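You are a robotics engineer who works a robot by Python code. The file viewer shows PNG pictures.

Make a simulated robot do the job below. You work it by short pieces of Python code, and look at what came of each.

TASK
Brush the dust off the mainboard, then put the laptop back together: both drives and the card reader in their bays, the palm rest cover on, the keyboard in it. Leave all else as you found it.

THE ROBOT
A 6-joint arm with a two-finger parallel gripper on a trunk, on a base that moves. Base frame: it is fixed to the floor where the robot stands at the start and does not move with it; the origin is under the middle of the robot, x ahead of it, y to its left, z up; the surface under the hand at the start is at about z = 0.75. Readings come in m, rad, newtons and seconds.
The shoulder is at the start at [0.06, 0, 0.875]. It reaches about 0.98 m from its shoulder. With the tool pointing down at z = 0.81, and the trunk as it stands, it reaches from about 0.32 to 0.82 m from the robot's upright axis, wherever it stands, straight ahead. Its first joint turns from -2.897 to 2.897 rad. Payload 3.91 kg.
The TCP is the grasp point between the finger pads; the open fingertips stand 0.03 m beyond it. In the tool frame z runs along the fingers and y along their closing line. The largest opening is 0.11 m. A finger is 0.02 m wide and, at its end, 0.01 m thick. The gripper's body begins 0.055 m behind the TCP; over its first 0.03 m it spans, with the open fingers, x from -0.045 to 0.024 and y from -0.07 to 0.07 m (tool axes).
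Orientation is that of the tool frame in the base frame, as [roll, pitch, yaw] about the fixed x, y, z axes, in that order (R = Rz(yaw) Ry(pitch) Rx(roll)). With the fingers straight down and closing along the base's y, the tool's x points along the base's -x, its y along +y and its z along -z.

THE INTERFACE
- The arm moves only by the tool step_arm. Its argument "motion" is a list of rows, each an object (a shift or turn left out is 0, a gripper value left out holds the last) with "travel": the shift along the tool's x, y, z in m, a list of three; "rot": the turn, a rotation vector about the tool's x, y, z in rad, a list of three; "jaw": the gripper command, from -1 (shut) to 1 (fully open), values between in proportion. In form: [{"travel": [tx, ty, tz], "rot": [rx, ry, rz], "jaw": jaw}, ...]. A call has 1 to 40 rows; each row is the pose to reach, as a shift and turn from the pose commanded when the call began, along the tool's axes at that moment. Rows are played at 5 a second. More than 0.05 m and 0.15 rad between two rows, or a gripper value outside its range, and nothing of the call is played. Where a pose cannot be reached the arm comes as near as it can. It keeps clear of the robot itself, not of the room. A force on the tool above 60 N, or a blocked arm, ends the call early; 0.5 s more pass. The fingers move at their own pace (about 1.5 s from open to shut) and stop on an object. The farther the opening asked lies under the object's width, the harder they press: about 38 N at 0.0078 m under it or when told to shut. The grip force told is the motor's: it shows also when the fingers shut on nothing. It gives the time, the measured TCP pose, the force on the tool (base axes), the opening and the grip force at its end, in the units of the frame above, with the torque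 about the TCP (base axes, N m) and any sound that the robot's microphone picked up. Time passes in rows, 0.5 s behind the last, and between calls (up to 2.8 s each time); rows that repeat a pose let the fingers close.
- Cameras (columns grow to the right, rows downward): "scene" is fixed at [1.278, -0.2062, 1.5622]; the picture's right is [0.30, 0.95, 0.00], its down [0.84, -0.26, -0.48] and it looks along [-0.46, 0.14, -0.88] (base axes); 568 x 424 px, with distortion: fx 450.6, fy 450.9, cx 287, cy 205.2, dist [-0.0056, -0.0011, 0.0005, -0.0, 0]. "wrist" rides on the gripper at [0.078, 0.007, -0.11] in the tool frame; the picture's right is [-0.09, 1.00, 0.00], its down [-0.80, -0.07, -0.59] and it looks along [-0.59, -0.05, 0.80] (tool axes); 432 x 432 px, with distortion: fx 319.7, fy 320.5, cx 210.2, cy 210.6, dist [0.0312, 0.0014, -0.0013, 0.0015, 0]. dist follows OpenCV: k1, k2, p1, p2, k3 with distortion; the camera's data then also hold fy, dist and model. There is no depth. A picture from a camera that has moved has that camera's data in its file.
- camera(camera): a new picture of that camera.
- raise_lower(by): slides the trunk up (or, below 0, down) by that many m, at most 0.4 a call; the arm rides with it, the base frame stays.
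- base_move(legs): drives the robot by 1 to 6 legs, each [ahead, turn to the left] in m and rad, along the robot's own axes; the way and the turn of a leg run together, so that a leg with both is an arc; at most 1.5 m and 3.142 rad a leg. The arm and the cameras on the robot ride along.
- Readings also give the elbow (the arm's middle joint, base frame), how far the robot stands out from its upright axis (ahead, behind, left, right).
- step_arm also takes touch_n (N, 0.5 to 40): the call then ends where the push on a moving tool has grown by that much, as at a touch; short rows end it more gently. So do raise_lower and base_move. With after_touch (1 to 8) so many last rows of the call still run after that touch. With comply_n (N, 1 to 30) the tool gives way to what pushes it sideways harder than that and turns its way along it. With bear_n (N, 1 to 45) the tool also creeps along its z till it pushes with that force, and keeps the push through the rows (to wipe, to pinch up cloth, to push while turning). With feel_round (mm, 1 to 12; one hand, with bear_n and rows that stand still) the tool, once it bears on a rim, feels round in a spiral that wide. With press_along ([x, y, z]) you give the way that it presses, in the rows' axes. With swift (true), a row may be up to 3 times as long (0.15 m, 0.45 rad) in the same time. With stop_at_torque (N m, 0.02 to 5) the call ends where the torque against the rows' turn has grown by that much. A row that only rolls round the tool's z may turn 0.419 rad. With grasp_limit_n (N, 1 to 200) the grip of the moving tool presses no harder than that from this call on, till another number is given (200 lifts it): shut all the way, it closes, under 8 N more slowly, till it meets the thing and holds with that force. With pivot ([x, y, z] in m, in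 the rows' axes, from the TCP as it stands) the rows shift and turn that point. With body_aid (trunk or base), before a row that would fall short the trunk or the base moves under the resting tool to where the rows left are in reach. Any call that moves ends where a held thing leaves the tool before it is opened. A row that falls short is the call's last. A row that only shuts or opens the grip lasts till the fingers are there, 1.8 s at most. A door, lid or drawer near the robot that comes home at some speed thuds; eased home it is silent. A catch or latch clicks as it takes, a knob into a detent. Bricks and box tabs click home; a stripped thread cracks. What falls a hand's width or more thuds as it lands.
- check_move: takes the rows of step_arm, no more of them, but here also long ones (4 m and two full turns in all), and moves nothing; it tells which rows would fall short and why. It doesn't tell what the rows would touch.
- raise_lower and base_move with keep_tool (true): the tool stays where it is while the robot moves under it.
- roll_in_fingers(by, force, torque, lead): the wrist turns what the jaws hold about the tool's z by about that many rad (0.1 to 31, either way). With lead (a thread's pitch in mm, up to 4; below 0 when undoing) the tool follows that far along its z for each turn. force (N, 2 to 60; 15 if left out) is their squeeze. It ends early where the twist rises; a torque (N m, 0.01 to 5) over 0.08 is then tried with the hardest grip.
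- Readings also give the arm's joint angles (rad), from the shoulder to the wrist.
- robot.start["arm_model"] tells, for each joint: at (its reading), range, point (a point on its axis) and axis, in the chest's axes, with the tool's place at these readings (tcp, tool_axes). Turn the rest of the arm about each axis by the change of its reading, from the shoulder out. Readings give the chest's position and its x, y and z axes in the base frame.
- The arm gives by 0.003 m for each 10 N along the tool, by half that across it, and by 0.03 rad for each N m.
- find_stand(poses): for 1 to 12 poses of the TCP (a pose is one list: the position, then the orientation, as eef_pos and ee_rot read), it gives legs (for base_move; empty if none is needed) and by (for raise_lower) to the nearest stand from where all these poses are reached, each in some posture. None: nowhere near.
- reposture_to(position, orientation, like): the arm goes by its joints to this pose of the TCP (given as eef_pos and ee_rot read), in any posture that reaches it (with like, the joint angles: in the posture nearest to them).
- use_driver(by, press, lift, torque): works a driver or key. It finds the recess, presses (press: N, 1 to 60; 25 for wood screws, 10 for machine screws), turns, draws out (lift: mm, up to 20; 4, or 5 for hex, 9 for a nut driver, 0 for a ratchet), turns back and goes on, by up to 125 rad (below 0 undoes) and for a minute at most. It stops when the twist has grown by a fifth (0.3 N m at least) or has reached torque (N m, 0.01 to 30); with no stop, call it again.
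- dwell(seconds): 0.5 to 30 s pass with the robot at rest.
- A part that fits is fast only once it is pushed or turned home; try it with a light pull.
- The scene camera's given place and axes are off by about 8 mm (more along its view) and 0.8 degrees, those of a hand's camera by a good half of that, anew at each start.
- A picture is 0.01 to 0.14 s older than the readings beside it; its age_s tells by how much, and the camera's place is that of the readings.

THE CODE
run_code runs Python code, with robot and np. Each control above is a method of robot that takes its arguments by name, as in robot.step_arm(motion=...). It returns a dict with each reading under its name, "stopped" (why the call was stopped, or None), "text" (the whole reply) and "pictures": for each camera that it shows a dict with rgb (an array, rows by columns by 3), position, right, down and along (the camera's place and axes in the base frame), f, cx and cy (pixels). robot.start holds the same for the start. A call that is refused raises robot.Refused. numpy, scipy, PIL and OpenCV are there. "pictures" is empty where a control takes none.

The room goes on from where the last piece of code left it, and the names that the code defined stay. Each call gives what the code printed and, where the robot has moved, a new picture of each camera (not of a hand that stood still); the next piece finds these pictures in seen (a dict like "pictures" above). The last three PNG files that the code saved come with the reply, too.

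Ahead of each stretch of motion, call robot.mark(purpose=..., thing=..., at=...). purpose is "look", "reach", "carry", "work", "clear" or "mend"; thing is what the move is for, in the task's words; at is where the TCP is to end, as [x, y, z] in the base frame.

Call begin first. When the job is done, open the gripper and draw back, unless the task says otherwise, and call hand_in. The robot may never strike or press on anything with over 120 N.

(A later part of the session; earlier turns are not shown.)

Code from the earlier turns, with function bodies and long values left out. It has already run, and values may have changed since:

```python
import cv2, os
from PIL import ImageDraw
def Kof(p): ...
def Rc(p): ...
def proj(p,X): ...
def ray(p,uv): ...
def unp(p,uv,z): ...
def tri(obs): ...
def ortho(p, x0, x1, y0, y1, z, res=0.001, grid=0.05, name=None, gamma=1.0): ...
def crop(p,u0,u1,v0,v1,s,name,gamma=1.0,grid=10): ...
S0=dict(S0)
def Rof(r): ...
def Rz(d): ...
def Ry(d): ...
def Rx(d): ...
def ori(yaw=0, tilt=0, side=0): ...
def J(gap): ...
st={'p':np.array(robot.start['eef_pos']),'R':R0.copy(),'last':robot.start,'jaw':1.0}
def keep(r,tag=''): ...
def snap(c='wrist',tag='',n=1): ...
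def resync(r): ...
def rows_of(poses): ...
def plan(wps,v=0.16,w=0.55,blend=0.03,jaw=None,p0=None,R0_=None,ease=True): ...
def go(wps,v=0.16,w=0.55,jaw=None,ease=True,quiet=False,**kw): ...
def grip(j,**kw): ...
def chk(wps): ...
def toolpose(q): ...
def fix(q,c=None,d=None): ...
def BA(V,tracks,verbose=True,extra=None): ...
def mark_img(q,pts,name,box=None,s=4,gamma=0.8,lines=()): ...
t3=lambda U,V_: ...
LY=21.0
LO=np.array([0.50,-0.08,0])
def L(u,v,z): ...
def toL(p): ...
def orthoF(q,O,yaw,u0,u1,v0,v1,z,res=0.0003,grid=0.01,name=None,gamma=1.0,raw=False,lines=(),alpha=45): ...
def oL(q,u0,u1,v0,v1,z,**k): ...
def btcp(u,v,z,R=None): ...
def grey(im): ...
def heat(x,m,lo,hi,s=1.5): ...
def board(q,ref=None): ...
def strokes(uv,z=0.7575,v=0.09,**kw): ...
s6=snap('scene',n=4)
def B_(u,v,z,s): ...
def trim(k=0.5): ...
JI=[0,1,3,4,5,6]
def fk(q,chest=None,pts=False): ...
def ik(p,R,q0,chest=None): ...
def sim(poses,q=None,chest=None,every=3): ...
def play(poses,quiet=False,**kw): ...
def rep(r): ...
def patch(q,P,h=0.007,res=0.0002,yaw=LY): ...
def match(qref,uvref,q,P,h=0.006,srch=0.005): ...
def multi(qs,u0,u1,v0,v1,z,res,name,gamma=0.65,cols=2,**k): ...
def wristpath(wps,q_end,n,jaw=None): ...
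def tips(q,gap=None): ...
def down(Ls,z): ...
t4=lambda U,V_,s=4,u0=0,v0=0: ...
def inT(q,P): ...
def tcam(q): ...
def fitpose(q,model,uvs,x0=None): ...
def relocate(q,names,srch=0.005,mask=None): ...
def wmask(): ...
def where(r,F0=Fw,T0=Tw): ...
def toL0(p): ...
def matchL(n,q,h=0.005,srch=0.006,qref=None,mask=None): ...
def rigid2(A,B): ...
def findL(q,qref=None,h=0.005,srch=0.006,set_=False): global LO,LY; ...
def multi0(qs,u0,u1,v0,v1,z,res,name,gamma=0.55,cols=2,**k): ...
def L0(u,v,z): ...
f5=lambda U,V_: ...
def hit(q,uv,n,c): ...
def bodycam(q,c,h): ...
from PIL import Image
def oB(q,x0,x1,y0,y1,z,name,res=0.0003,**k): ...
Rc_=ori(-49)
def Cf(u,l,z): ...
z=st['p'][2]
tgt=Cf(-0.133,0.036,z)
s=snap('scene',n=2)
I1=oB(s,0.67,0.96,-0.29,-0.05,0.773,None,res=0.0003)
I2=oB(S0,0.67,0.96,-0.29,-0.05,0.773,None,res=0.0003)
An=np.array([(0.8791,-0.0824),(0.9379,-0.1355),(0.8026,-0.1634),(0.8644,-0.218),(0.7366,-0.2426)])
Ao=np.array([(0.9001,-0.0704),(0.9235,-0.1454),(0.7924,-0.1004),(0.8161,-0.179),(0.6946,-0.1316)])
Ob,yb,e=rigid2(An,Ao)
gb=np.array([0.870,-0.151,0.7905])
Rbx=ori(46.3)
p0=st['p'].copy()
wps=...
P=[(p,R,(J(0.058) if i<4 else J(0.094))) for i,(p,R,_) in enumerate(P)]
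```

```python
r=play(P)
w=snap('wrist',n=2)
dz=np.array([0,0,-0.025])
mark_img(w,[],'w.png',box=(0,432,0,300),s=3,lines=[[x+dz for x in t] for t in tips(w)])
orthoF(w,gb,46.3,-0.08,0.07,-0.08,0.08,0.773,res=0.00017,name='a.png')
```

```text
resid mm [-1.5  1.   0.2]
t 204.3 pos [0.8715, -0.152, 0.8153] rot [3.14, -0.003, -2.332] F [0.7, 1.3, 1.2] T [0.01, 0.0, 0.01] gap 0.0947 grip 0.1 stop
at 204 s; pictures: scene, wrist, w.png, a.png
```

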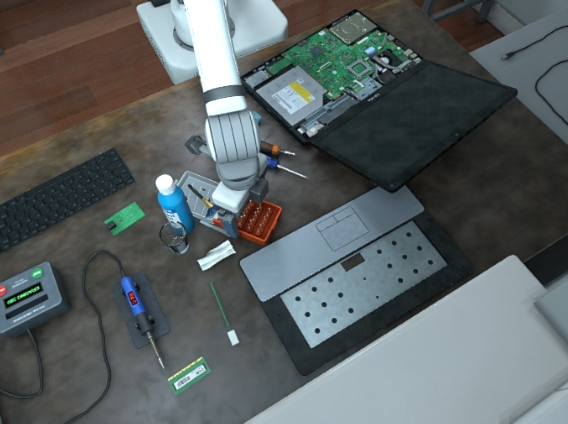

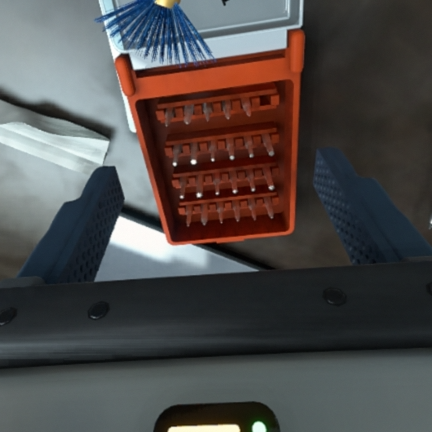

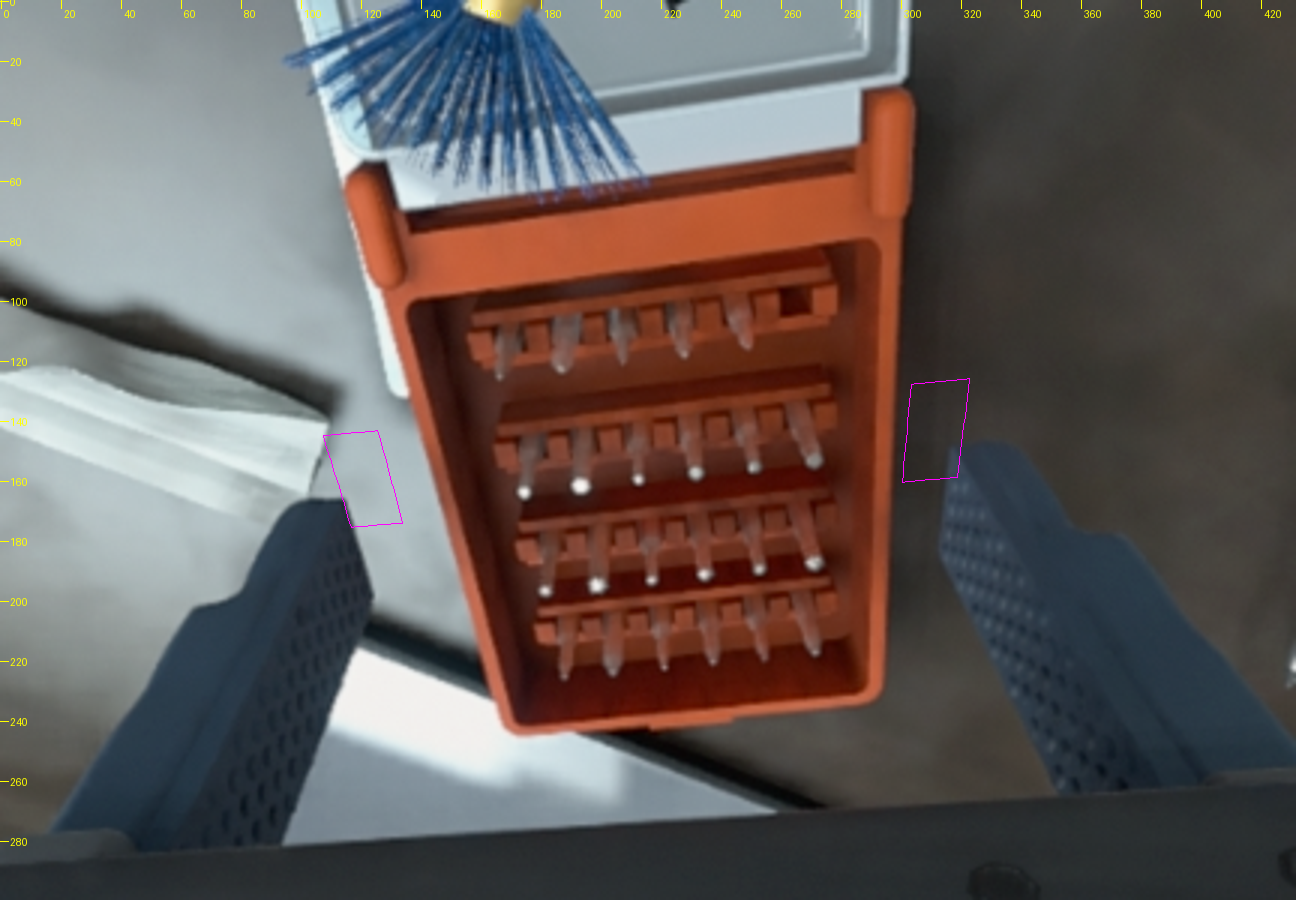

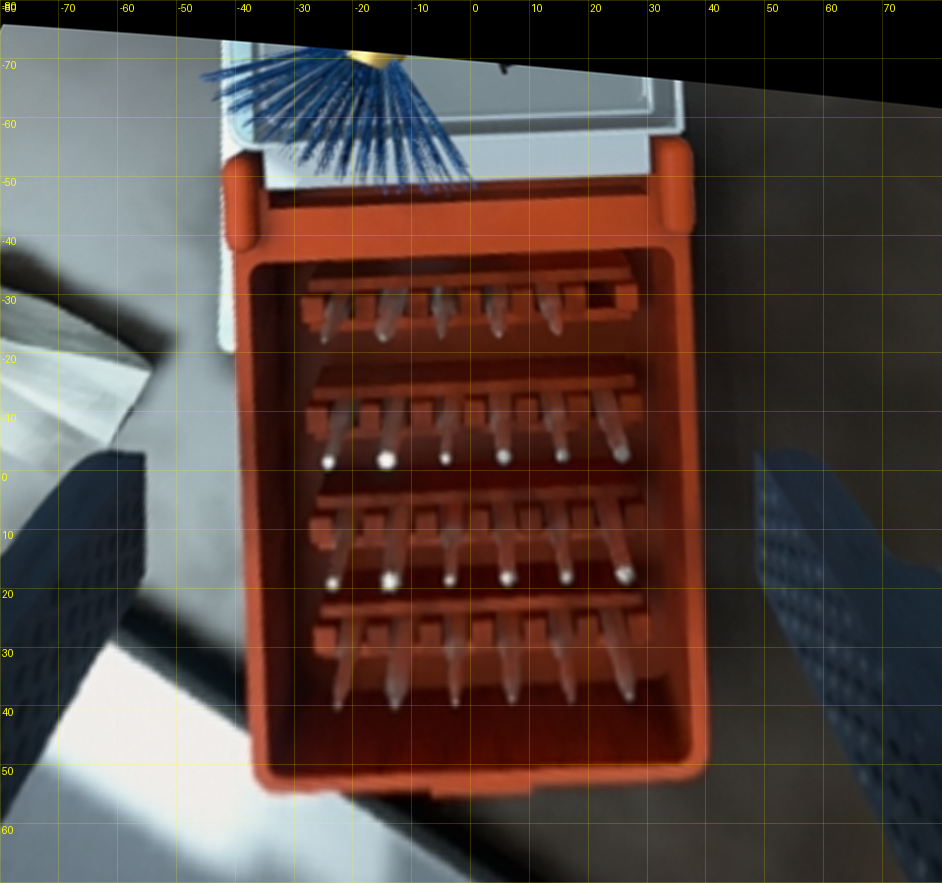

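```python
Rbx=ori(48.0)
r=go([(gb+[0,0,0.013],Rbx,0.05),(gb,Rbx,0.025)],touch_n=4)
if not r['stopped']:
    r=grip(-1,grasp_limit_n=15)
    if r['finger_gap']>0.07:
        tgt=np.array([0.8565,-0.1275,st['p'][2]+0.0005]);Rt=ori(48-29.5)
        robot.mark(purpose='mend',thing='bit box',at=[float(x) for x in tgt])
        p0=st['p'].copy()
        r=go([(p0+0.45*(tgt-p0)+[-0.002,0,0.0005],ori(48-11),0.03),(tgt,Rt,0.03)],w=0.25,touch_n=8)
s=snap('scene',n=2)
oB(s,0.62,0.98,-0.34,0.02,0.758,'a.png',res=0.00035)
```

```text
resid mm [-1.1  0.4  0. ]
t 205.9 pos [0.8711, -0.1514, 0.7905] rot [3.138, -0.002, -2.308] F [-0.4, -0.1, -0.3] T [0.01, 0.02, 0.02] gap 0.0947 grip 0.0 stop 
resid mm [-0.8  0.7  0.1]
t 207.3 pos [0.8712, -0.1519, 0.7904] rot [-3.137, 0.0, -2.302] F [-0.2, 0.6, -0.3] T [-0.07, 0.01, -0.01] gap 0.0796 grip 14.1 stop 
    ['mean force: [-0.28, 0.04, 0.29]']
resid mm [ 0.1 -0.5  0.6]
t 210.4 pos [0.8564, -0.127, 0.7904] rot [3.14, 0.0, -2.82] F [-0.2, 0.7, 0.1] T [0.03, -0.06, 0.05] gap 0.0796 grip 13.4 stop
at 210 s; pictures: scene, wrist, a.png
```

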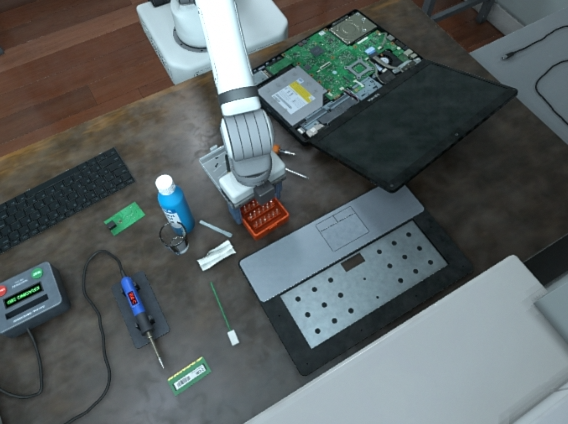

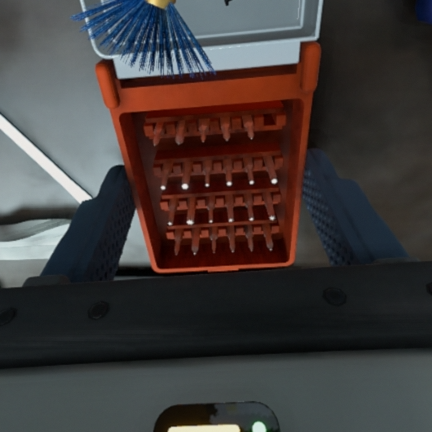

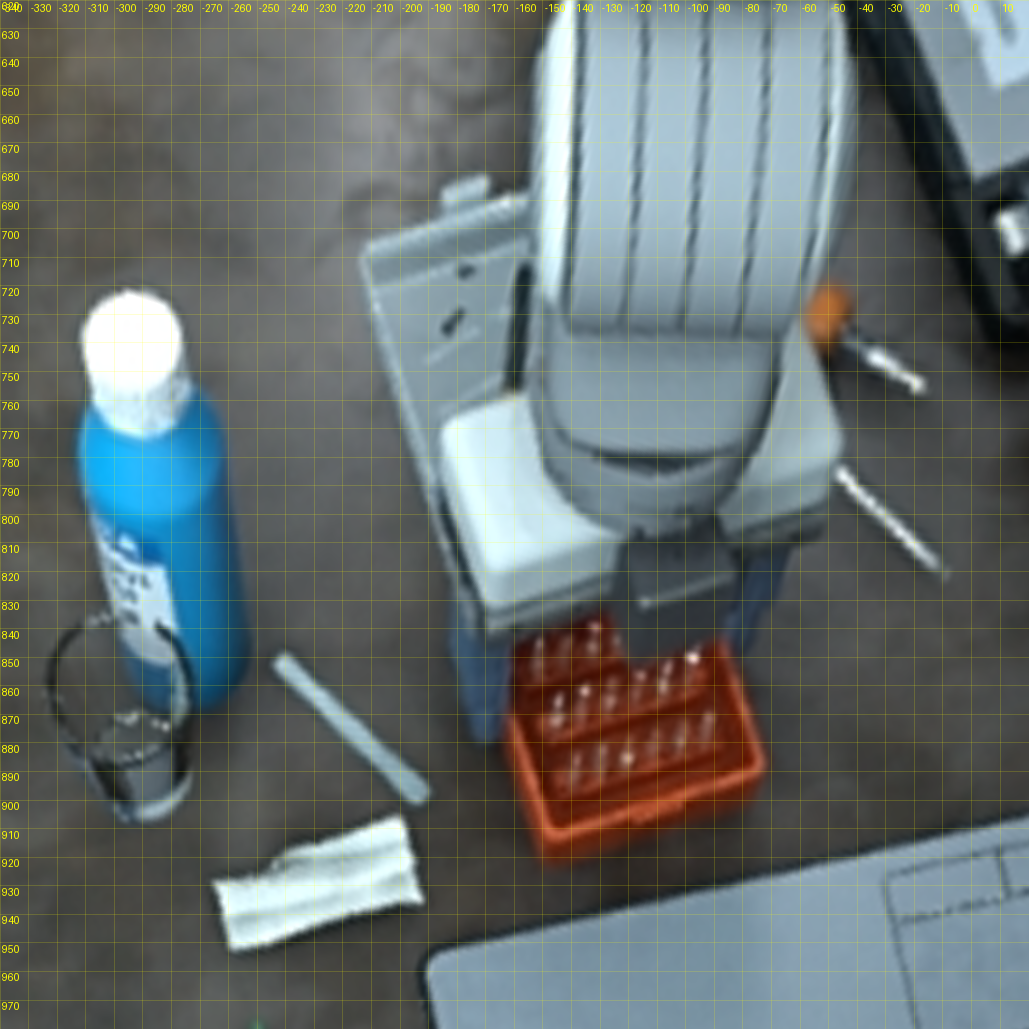

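```python
s=snap('scene',n=4)
I1=oB(s,0.79,0.93,-0.27,-0.15,0.751,None,res=0.0002)
I2=oB(S0,0.79,0.93,-0.27,-0.15,0.751,None,res=0.0002)
Image.fromarray(np.hstack([np.array(I1),np.array(I2)])).save('a.png')
def unroll(q,c,r=0.0225,name=None):
    a=np.radians(np.arange(-90,100,0.5));z=np.arange(0.875,0.749,-0.0003)
    A,Z=np.meshgrid(a,z);P=np.stack([c[0]+r*np.cos(A),c[1]+r*np.sin(A),Z],-1)
    uv=proj(fix(q),P).astype(np.float32);im=cv2.remap(q['rgb'],uv[...,0],uv[...,1],cv2.INTER_CUBIC)
    I=Image.fromarray(im);D=ImageDraw.Draw(I,'RGBA')
    for d in range(-90,100,15):
        x=(d+90)*2;D.line([(x,0),(x,len(z))],fill=(255,255,0,60));D.text((x+2,2),str(d),fill=(255,255,0,255))
    return np.array(I)
Image.fromarray(np.hstack([unroll(s,(0.839,-0.2775)),unroll(S0,(0.808,-0.239))])).resize((1520,840)).save('b.png')
```

```text
at 210 s; pictures: a.png, b.png
```

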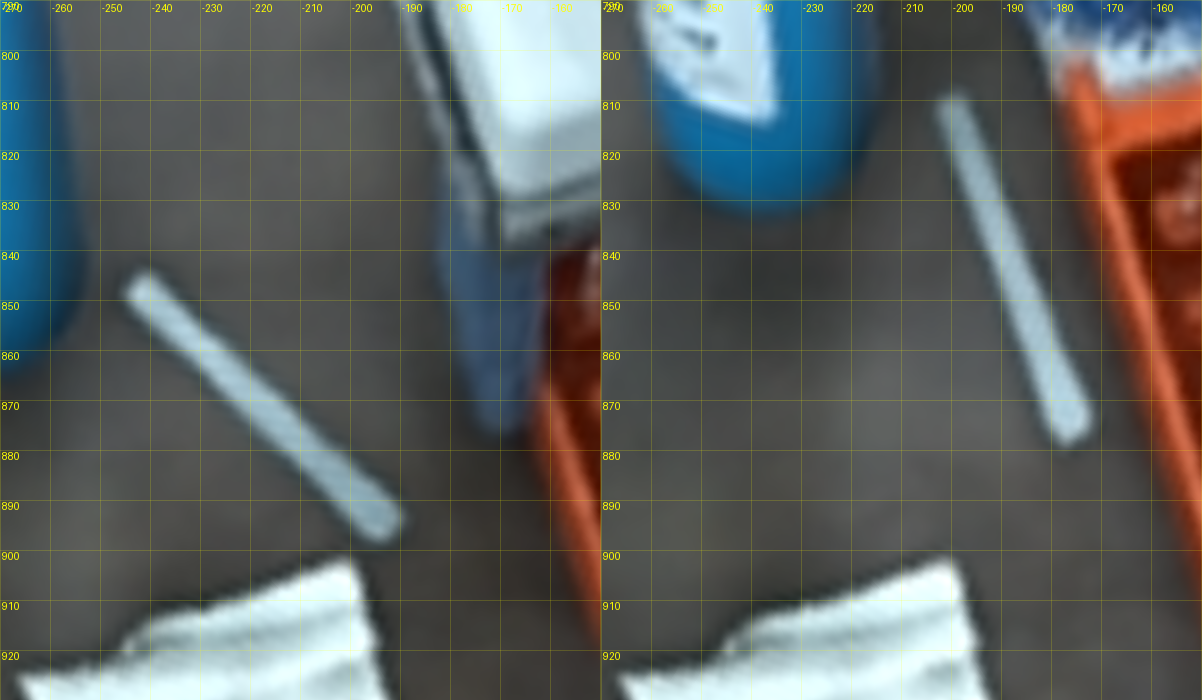

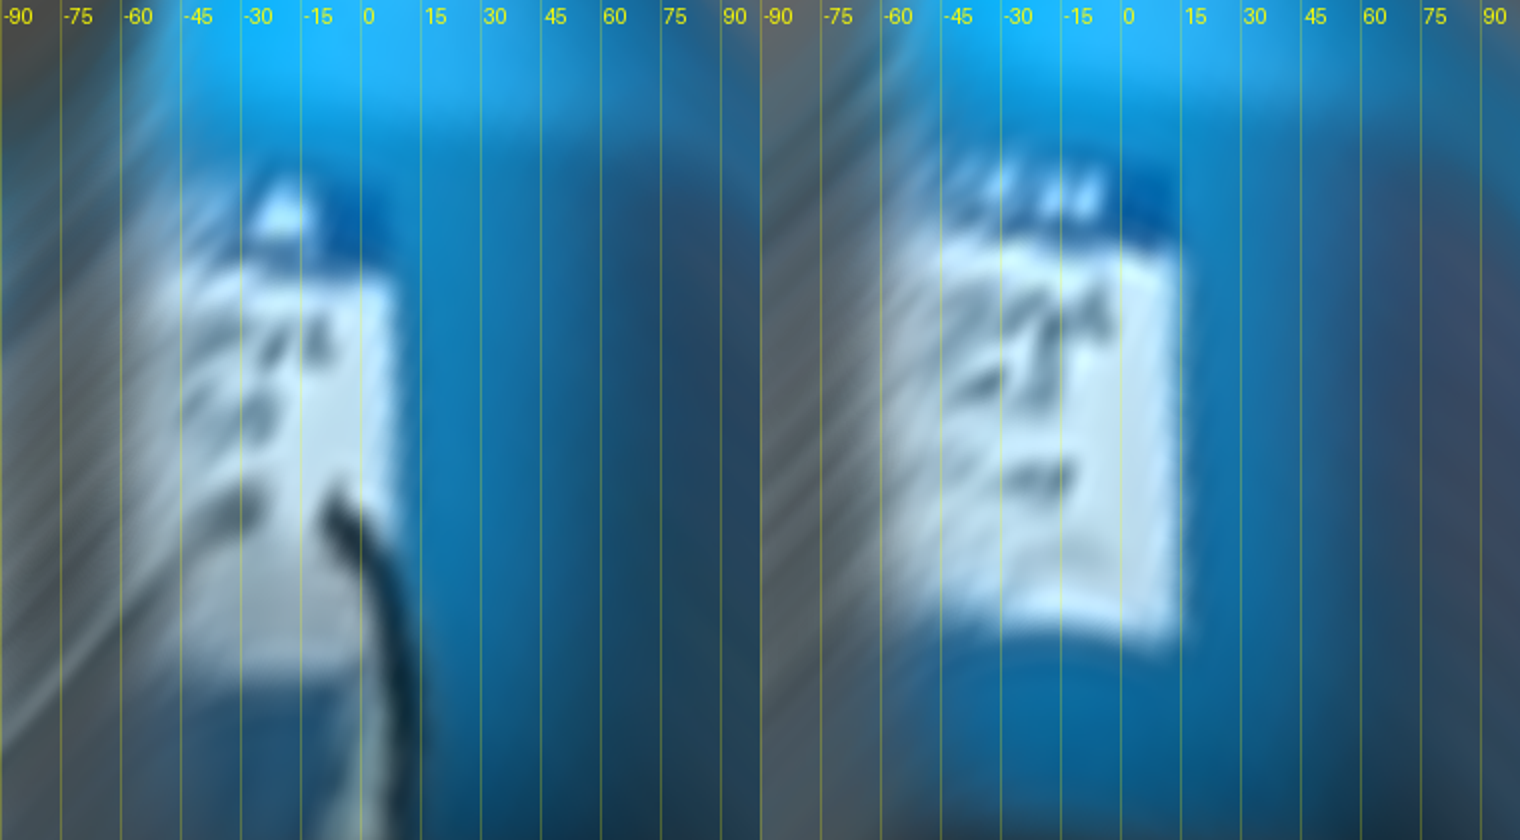

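```python
p0=st['p'].copy()
robot.mark(purpose='clear',thing='bit box',at=[float(p0[0]),float(p0[1]),0.83])
r=grip(J(0.090),quiet=True,grasp_limit_n=200)
sp=np.array([0.8872,-0.2015,0.782]);Rsp=ori(27)
robot.mark(purpose='mend',thing='spudger',at=[float(x) for x in sp])
wps=[(p0+[0,0,0.042],st['R'],0.09),(sp+[0,0.01,0.05],Rsp,0.065),(sp+[0,0,0.02],Rsp,0.05)]
P=plan(wps,w=0.5)
P=[(p,R,(J(0.090) if i<3 else J(0.002))) for i,(p,R,_) in enumerate(P)]
r=play(P)
w=snap('wrist',n=2)
dz=np.array([0,0,-0.022])
mark_img(w,[],'w.png',box=(0,432,0,300),s=3,lines=[[x+dz for x in t] for t in tips(w)])
```

```text
resid mm [2.3 0.6 0.4]
t 213.9 pos [0.8849, -0.2021, 0.8016] rot [3.137, 0.0, -2.672] F [0.3, -0.1, 0.4] T [0.01, -0.01, 0.01] gap 0.0 grip 29.8 stop
at 214 s; pictures: scene, wrist, w.png
```

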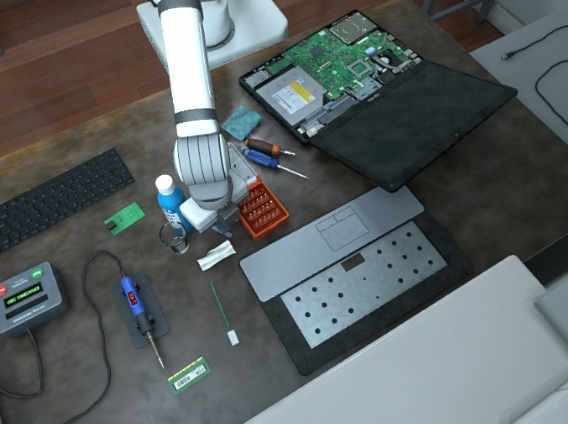

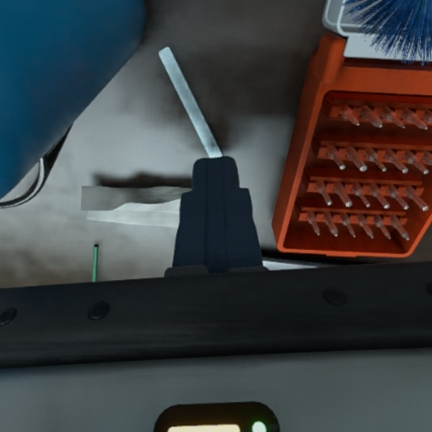

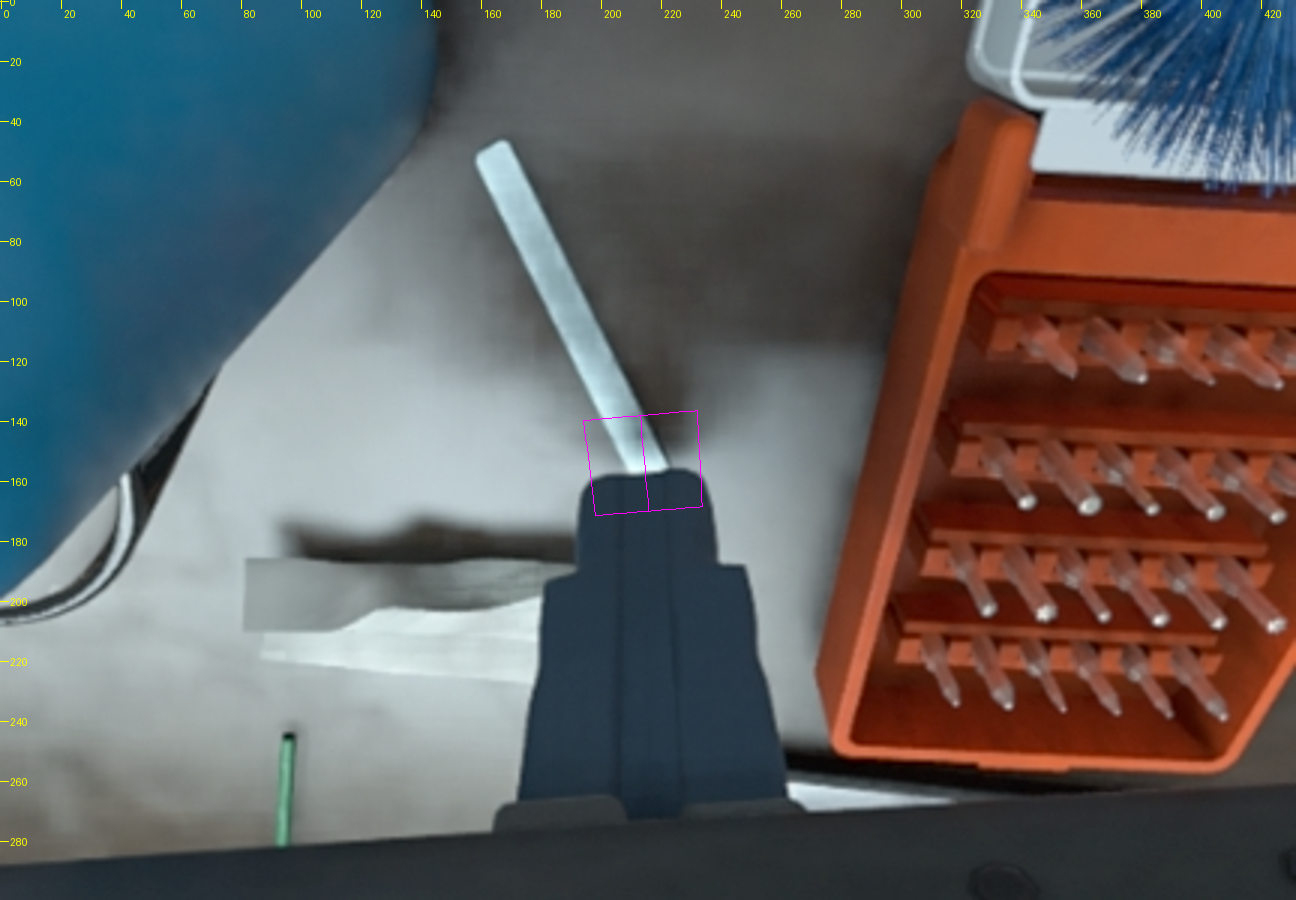

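```python
p1=st['p'].copy()
r=go([(np.array([p1[0],p1[1],0.786]),Rsp,0.03),(np.array([p1[0],p1[1],0.778]),Rsp,0.008)],touch_n=3,ease=False)
if r['stopped'] and r['eef_pos'][2]<0.787:
    z=st['p'][2]
    tgt=np.array([0.871,-0.184,z])
    robot.mark(purpose='mend',thing='spudger',at=[float(x) for x in tgt])
    r=go([(st['p'],Rsp,0.03),(tgt,ori(5.5),0.016)],w=0.25,bear_n=3)
s=snap('scene',n=2)
oB(s,0.62,0.98,-0.34,0.02,0.751,'a.png',res=0.00035)
```

```text
t 216.1 pos [0.8861, -0.2019, 0.7809] rot [3.139, 0.0, -2.672] F [-1.1, -0.4, 0.4] T [0.02, -0.01, 0.03] gap 0.0 grip 29.6 stop stopped in row 8: the force on the tool changed by as much a
t 218.4 pos [0.8717, -0.1829, 0.7807] rot [-3.135, 0.006, -3.043] F [0.5, 0.3, 1.6] T [-0.02, 0.0, -0.01] gap 0.0 grip 29.1 stop
at 218 s; pictures: scene, wrist, a.png
```

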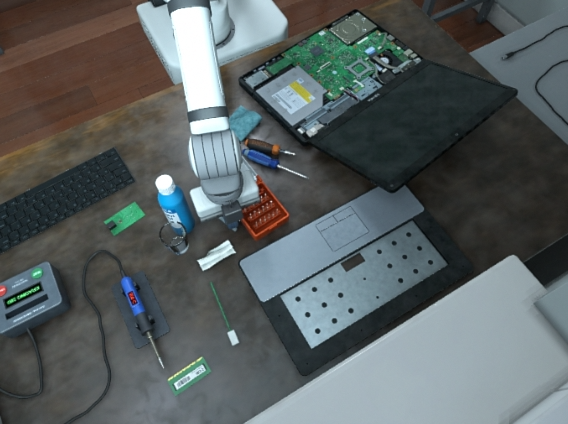

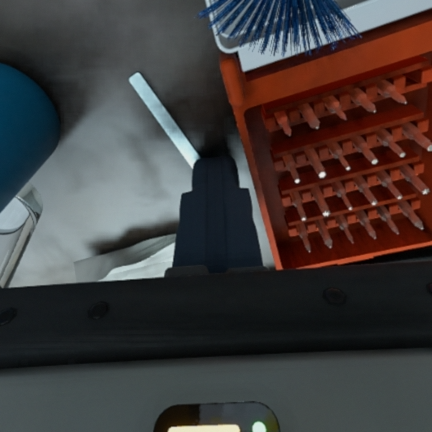

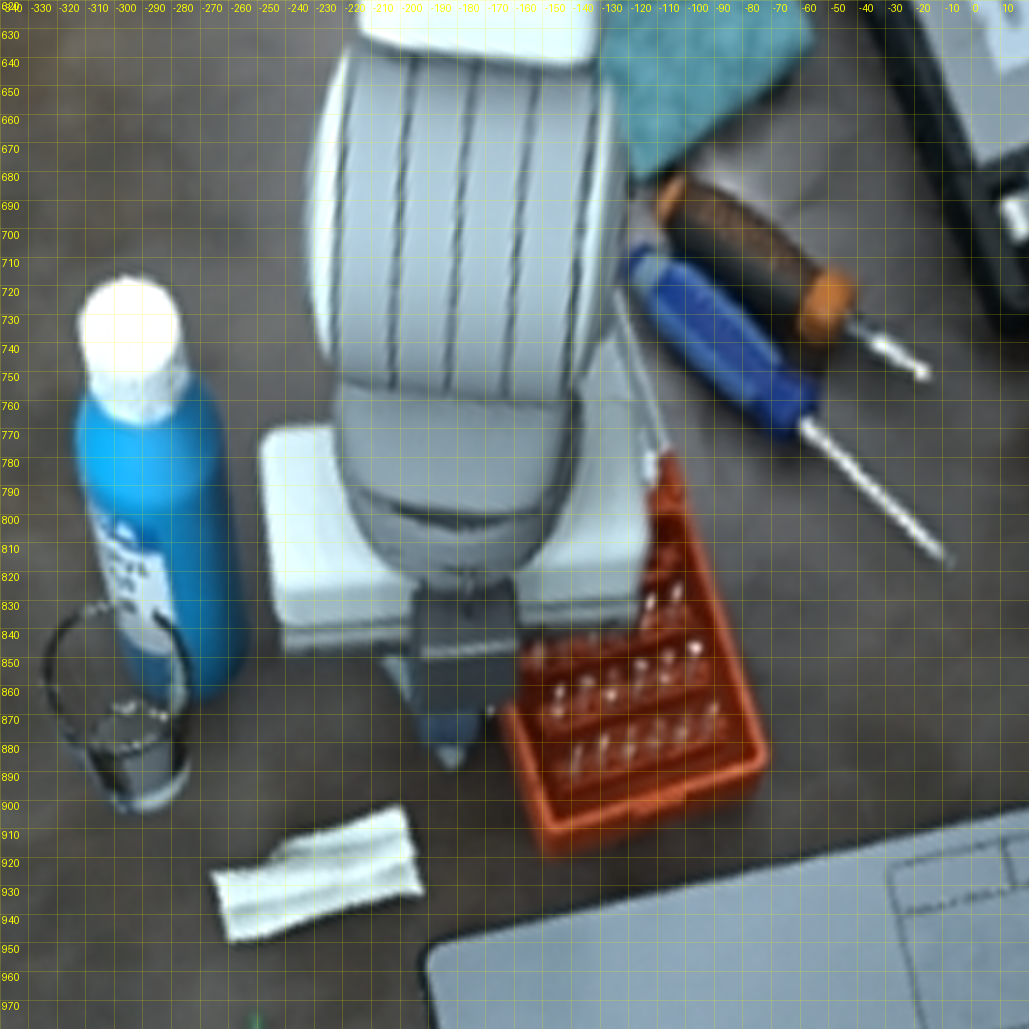

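```python
w=snap('wrist',n=2)
oB(w,0.79,0.93,-0.30,-0.14,0.750,'a.png',res=0.0002)
print(unp(fix(w),(134,75),0.750),unp(fix(w),(193,160),0.750))
```

```text
[ 0.82562015 -0.21690679  0.75      ] [ 0.8635702  -0.19395975  0.75      ]
at 218 s; pictures: a.png
```

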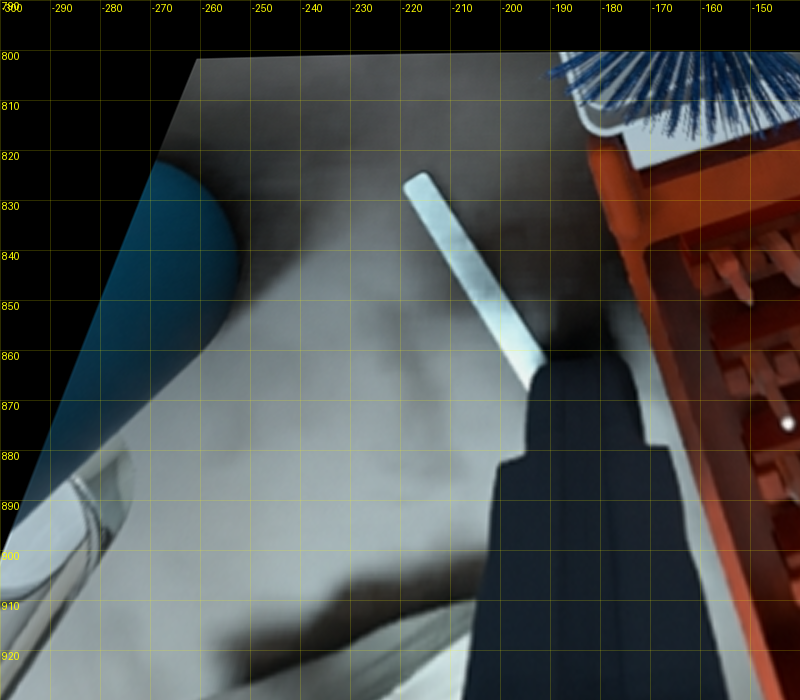

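```python
cp=np.array(st['last']['chest position']);cR=np.array(st['last']['chest axes']).T
q0=np.array(st['last']['joint angles'])
tests={'bottle hi':((0.842,-0.276,0.955),60),'cover':((0.955,0,0.785),102.4),'cover slid':((0.98,-0.113,0.81),102.4),'cover up':((0.98,-0.113,0.96),102.4),'cover up2':((0.96,-0.05,0.92),102.4),
 'lap hi':((0.49,0.115,0.90),112.5),'lap':((0.49,0.115,0.80),112.5),'lap FL':(tuple(L(0.02,0.02,0.80)),60),'lap front':(tuple(L(0.02,0.19,0.80)),60),'kb':((0.708,-0.51,0.78),106),'kb on':(tuple(L(0.16,0.19,0.80)),112.5)}
for by in(0,0.08,0.165):
    print('by',by)
    for n,(p,y) in tests.items():
        qq=q0.copy();qq[6]=-1.5
        q,e=ik(np.array(p),ori(y),qq,(cp+[0,0,by],cR));print('  ',n,np.round(q[JI],2),round(e,4))
```

```text
by 0
   bottle hi [ 0.47  0.5   1.29  0.    1.34 -1.32] 0.0
   cover [ 0.03  0.9   1.05  0.    1.19 -1.62] 0.0
   cover slid [ 0.19  0.94  0.92  0.    1.29 -1.79] 0.0
   cover up [ 0.19  0.97  0.45  0.    1.73 -1.79] 0.0
   cover up2 [ 0.1   0.83  0.81  0.    1.5  -1.7 ] 0.0
   lap hi [-0.61 -0.13  2.28  0.    0.99 -1.16] 0.0
   lap [-0.61  0.05  2.42  0.    0.67 -1.16] 0.0
   lap FL [-0.03 -0.08  2.57  0.    0.67 -0.83] 0.0039
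   lap front [-0.67 -0.03  2.51  0.    0.66 -0.19] 0.0
   kb [ 0.93  0.64  1.56  0.    0.94 -2.59] 0.0
   kb on [-0.51  0.25  2.15  0.    0.74 -1.26] 0.0
by 0.08
   bottle hi [ 0.47  0.55  1.44  0.    1.15 -1.32] 0.0
   cover [ 0.03  0.99  1.1   0.    1.05 -1.62] 0.0
   cover slid [ 0.19  1.01  0.99  0.    1.14 -1.79] 0.0
   cover up [ 0.19  0.91  0.78  0.    1.45 -1.79] 0.0
   cover up2 [ 0.1   0.86  0.99  0.    1.3  -1.7 ] 0.0
   lap hi [-0.61  0.01  2.4   0.    0.74 -1.16] 0.0
   lap [-0.61  0.26  2.48  0.    0.4  -1.16] 0.0
   lap FL [-0.03  0.2   2.57  0.    0.45 -0.83] 0.0225
   lap front [-0.67  0.21  2.57  0.    0.38 -0.19] 0.0043
   kb [ 0.93  0.76  1.6   0.    0.79 -2.59] 0.0
   kb on [-0.51  0.41  2.21  0.    0.53 -1.26] 0.0
by 0.165
   bottle hi [ 0.47  0.64  1.53  0.    0.97 -1.32] 0.0
   cover [ 0.03  1.11  1.1   0.    0.93 -1.62] 0.0
   cover slid [ 0.19  1.12  1.01  0.    1.01 -1.79] 0.0
   cover up [ 0.19  0.95  0.94  0.    1.26 -1.79] 0.0
   cover up2 [ 0.1   0.93  1.09  0.    1.13 -1.7 ] 0.0
   lap hi [-0.61  0.22  2.48  0.    0.45 -1.16] 0.0
   lap [-0.61  0.52  2.49  0.    0.13 -1.16] 0.0
   lap FL [-0.03  0.51  2.57 -0.    0.15 -0.83] 0.0242
   lap front [-0.67  0.51  2.57  0.    0.09 -0.19] 0.006
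   kb [ 0.93  0.9   1.59  0.    0.65 -2.59] 0.0
   kb on [-0.51  0.61  2.21  0.    0.32 -1.26] 0.0
at 218 s; pictures: none, as the robot has not moved
```

```python
p0=st['p'].copy()
bt=np.array([0.842,-0.276,0.920]);Rbt=ori(55)
robot.mark(purpose='mend',thing='bottle',at=[float(x) for x in bt])
wps=[(p0+[0,0.002,0.09],st['R'],0.12),(np.array([0.865,-0.205,0.958]),ori(30),0.14),(bt+[0,0,0.037],Rbt,0.1)]
P=plan(wps,w=0.6)
P=[(p,R,(J(0.002) if i<3 else J(0.055))) for i,(p,R,_) in enumerate(P)]
r=play(P)
w=snap('wrist',n=2)
dz=np.array([0,0,-0.018])
mark_img(w,[],'w.png',box=(0,432,0,300),s=3,lines=[[x+dz for x in t] for t in tips(w)])
orthoF(w,bt,55,-0.05,0.05,-0.05,0.05,0.910,res=0.00015,name='a.png')
```

```text
resid mm [ 0.2  2.2 -0.1]
t 221.5 pos [0.8418, -0.2782, 0.9571] rot [3.137, 0.008, -2.181] F [-0.1, 0.8, 0.2] T [-0.03, -0.02, -0.04] gap 0.0546 grip 0.2 stop
at 222 s; pictures: scene, wrist, w.png, a.png
```

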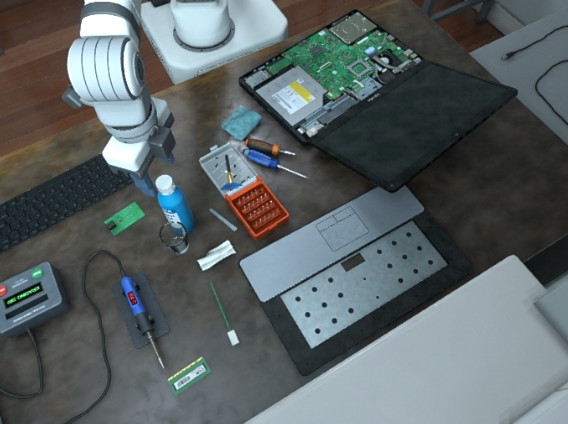

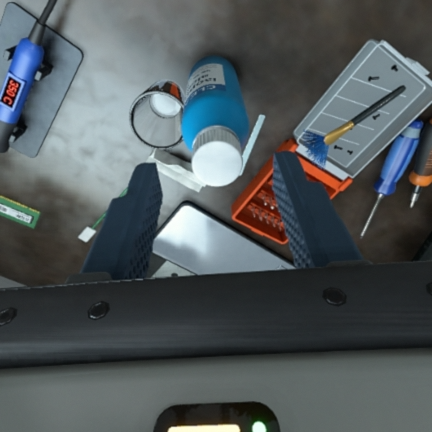

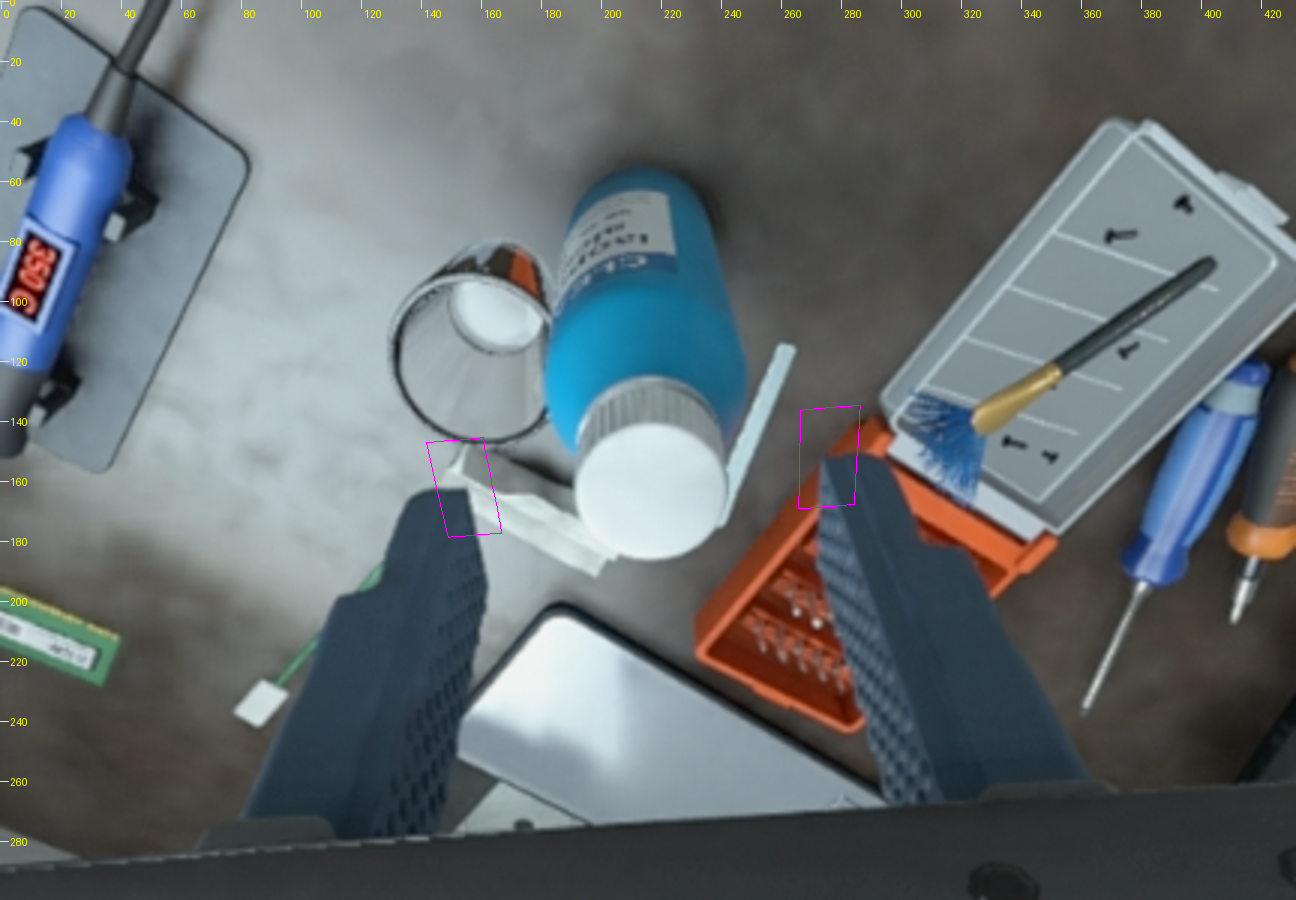

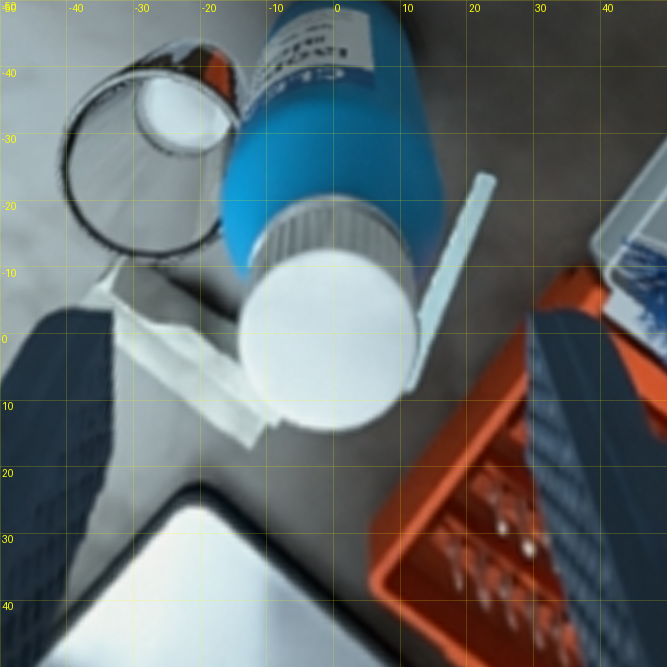

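```python
g=bt+Rz(55)@np.array([0.001,-0.0005,0])+[0,0,0.001]
r=go([(g+[0,0,0.015],Rbt,0.07),(g,Rbt,0.025)],touch_n=4)
if not r['stopped']:
    r=grip(-1,grasp_limit_n=20)
    if r['finger_gap']>0.02:
        p0=st['p'].copy();tgt=np.array([0.8095,-0.2435,p0[2]]);Rt=ori(62)
        robot.mark(purpose='mend',thing='bottle',at=[float(x) for x in tgt])
        r=go([(p0+[-0.002,0.002,0.004],Rbt,0.02),(tgt+[0,0,0.004],Rt,0.04),(tgt+[0,0,-0.0005],Rt,0.015)])
s=snap('scene',n=2)
A=np.hstack([s['rgb'][90:280,130:330],S0['rgb'][90:280,130:330]])
Image.fromarray(A).resize((1600,760),Image.BICUBIC).save('s.png')
```

```text
resid mm [-0.9 -0.4  0.1]
t 223.5 pos [0.8439, -0.2751, 0.9209] rot [3.138, -0.004, -2.185] F [0.6, -0.5, 0.2] T [-0.02, -0.01, -0.05] gap 0.0546 grip 0.1 stop 
resid mm [0.8 0.6 0.2]
t 225.3 pos [0.8425, -0.2759, 0.9208] rot [3.137, -0.005, -2.182] F [-0.2, 1.3, 0.2] T [0.04, -0.03, 0.04] gap 0.0269 grip 17.1 stop 
    ['mean force: [0.03, -0.01, -0.06]']
resid mm [-1.2 -0.4 -0.1]
t 228.0 pos [0.8107, -0.2431, 0.9205] rot [3.14, -0.002, -2.066] F [0.8, -0.1, -0.1] T [-0.09, 0.04, -0.02] gap 0.0269 grip 17.4 stop
at 228 s; pictures: scene, wrist, s.png
```

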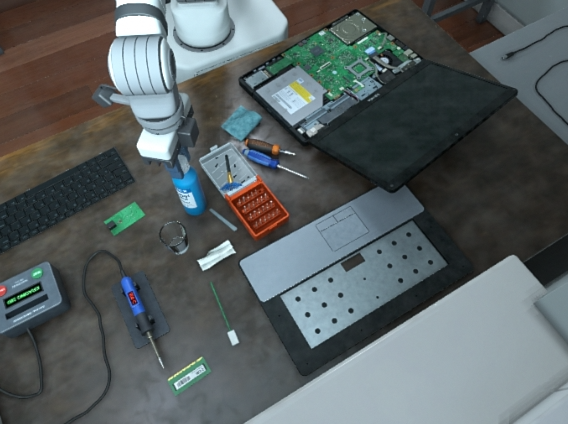

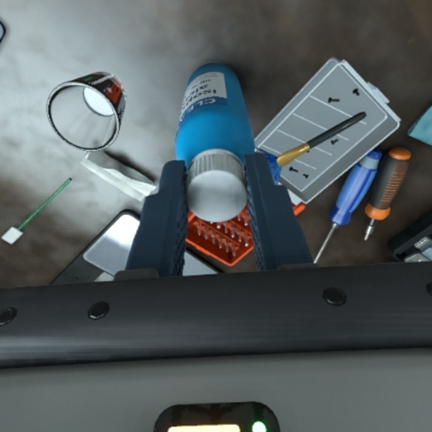

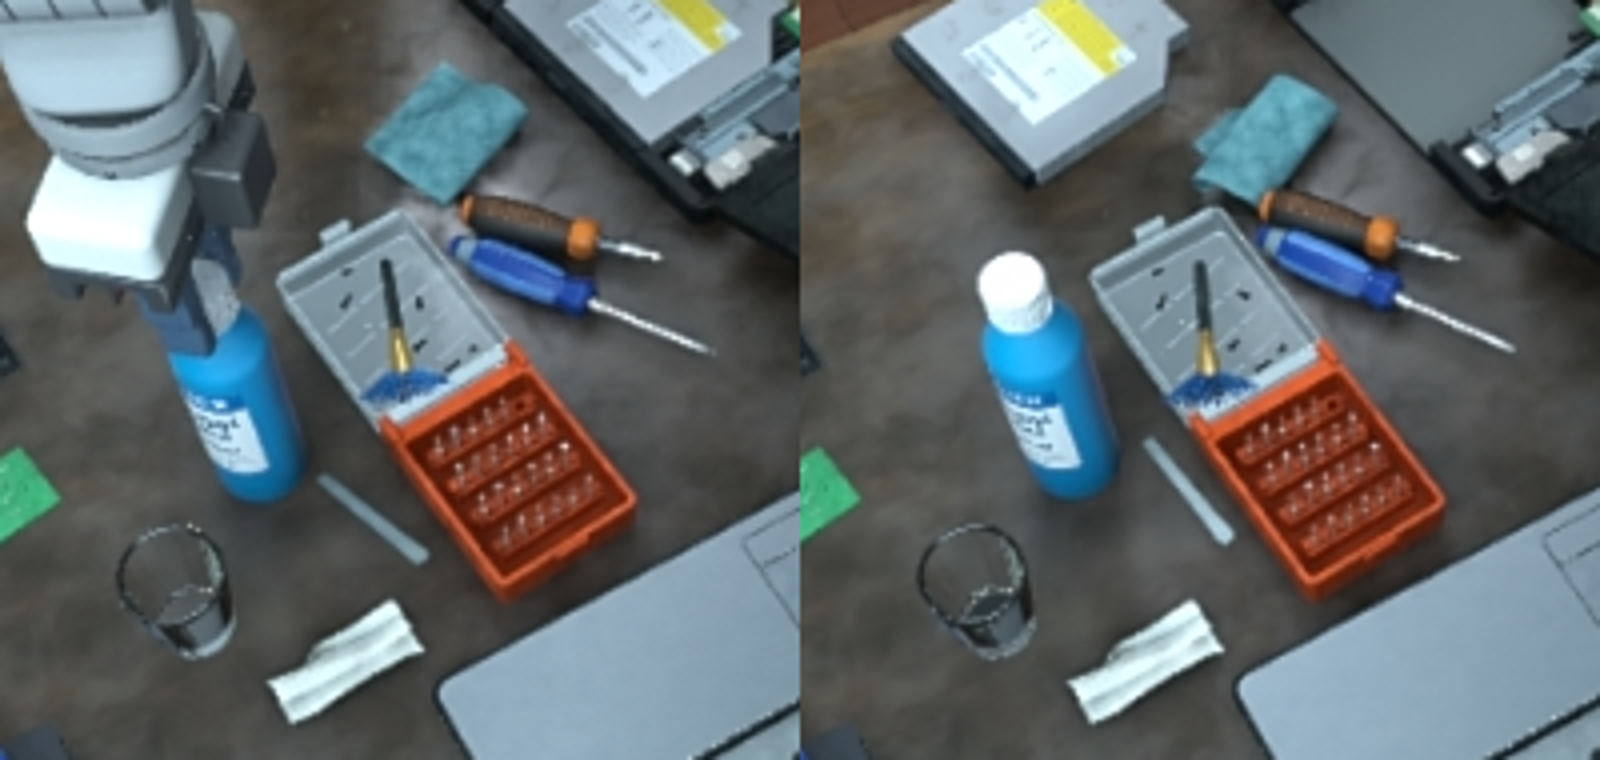

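```python
S1=snap('scene',n=8)
findL(S1,qref=s6,h=0.009,srch=0.008)
print(LO,LY)
CO=np.array([0.95,-0.19,0]);CYW=12.4
orthoF(S1,CO,CYW,-0.03,0.28,-0.03,0.41,0.757,res=0.0003,name='a.png',gamma=0.6,alpha=30)
oL(S1,-0.02,0.29,-0.03,0.41,0.768,res=0.0003,name='b.png',gamma=0.6,alpha=30)
```

```text
['h1', 'h6', 'h7', 'h8', 'h9', 'h10', 'osq', 'ch2', 'ch3', 'circ', 'cpu1', 'cpu2', 'cpu3', 'post2', 'blue', 'wc', 'wc2', 'wc3', 'fanw'] O [ 0.5083 -0.0829  0.    ] yaw 22.52 max err mm 0.8 mean shift in L [ 0. -0.  0.]
[ 0.50826597 -0.08291334  0.        ] 22.51312323663109
at 228 s; pictures: a.png, b.png
```

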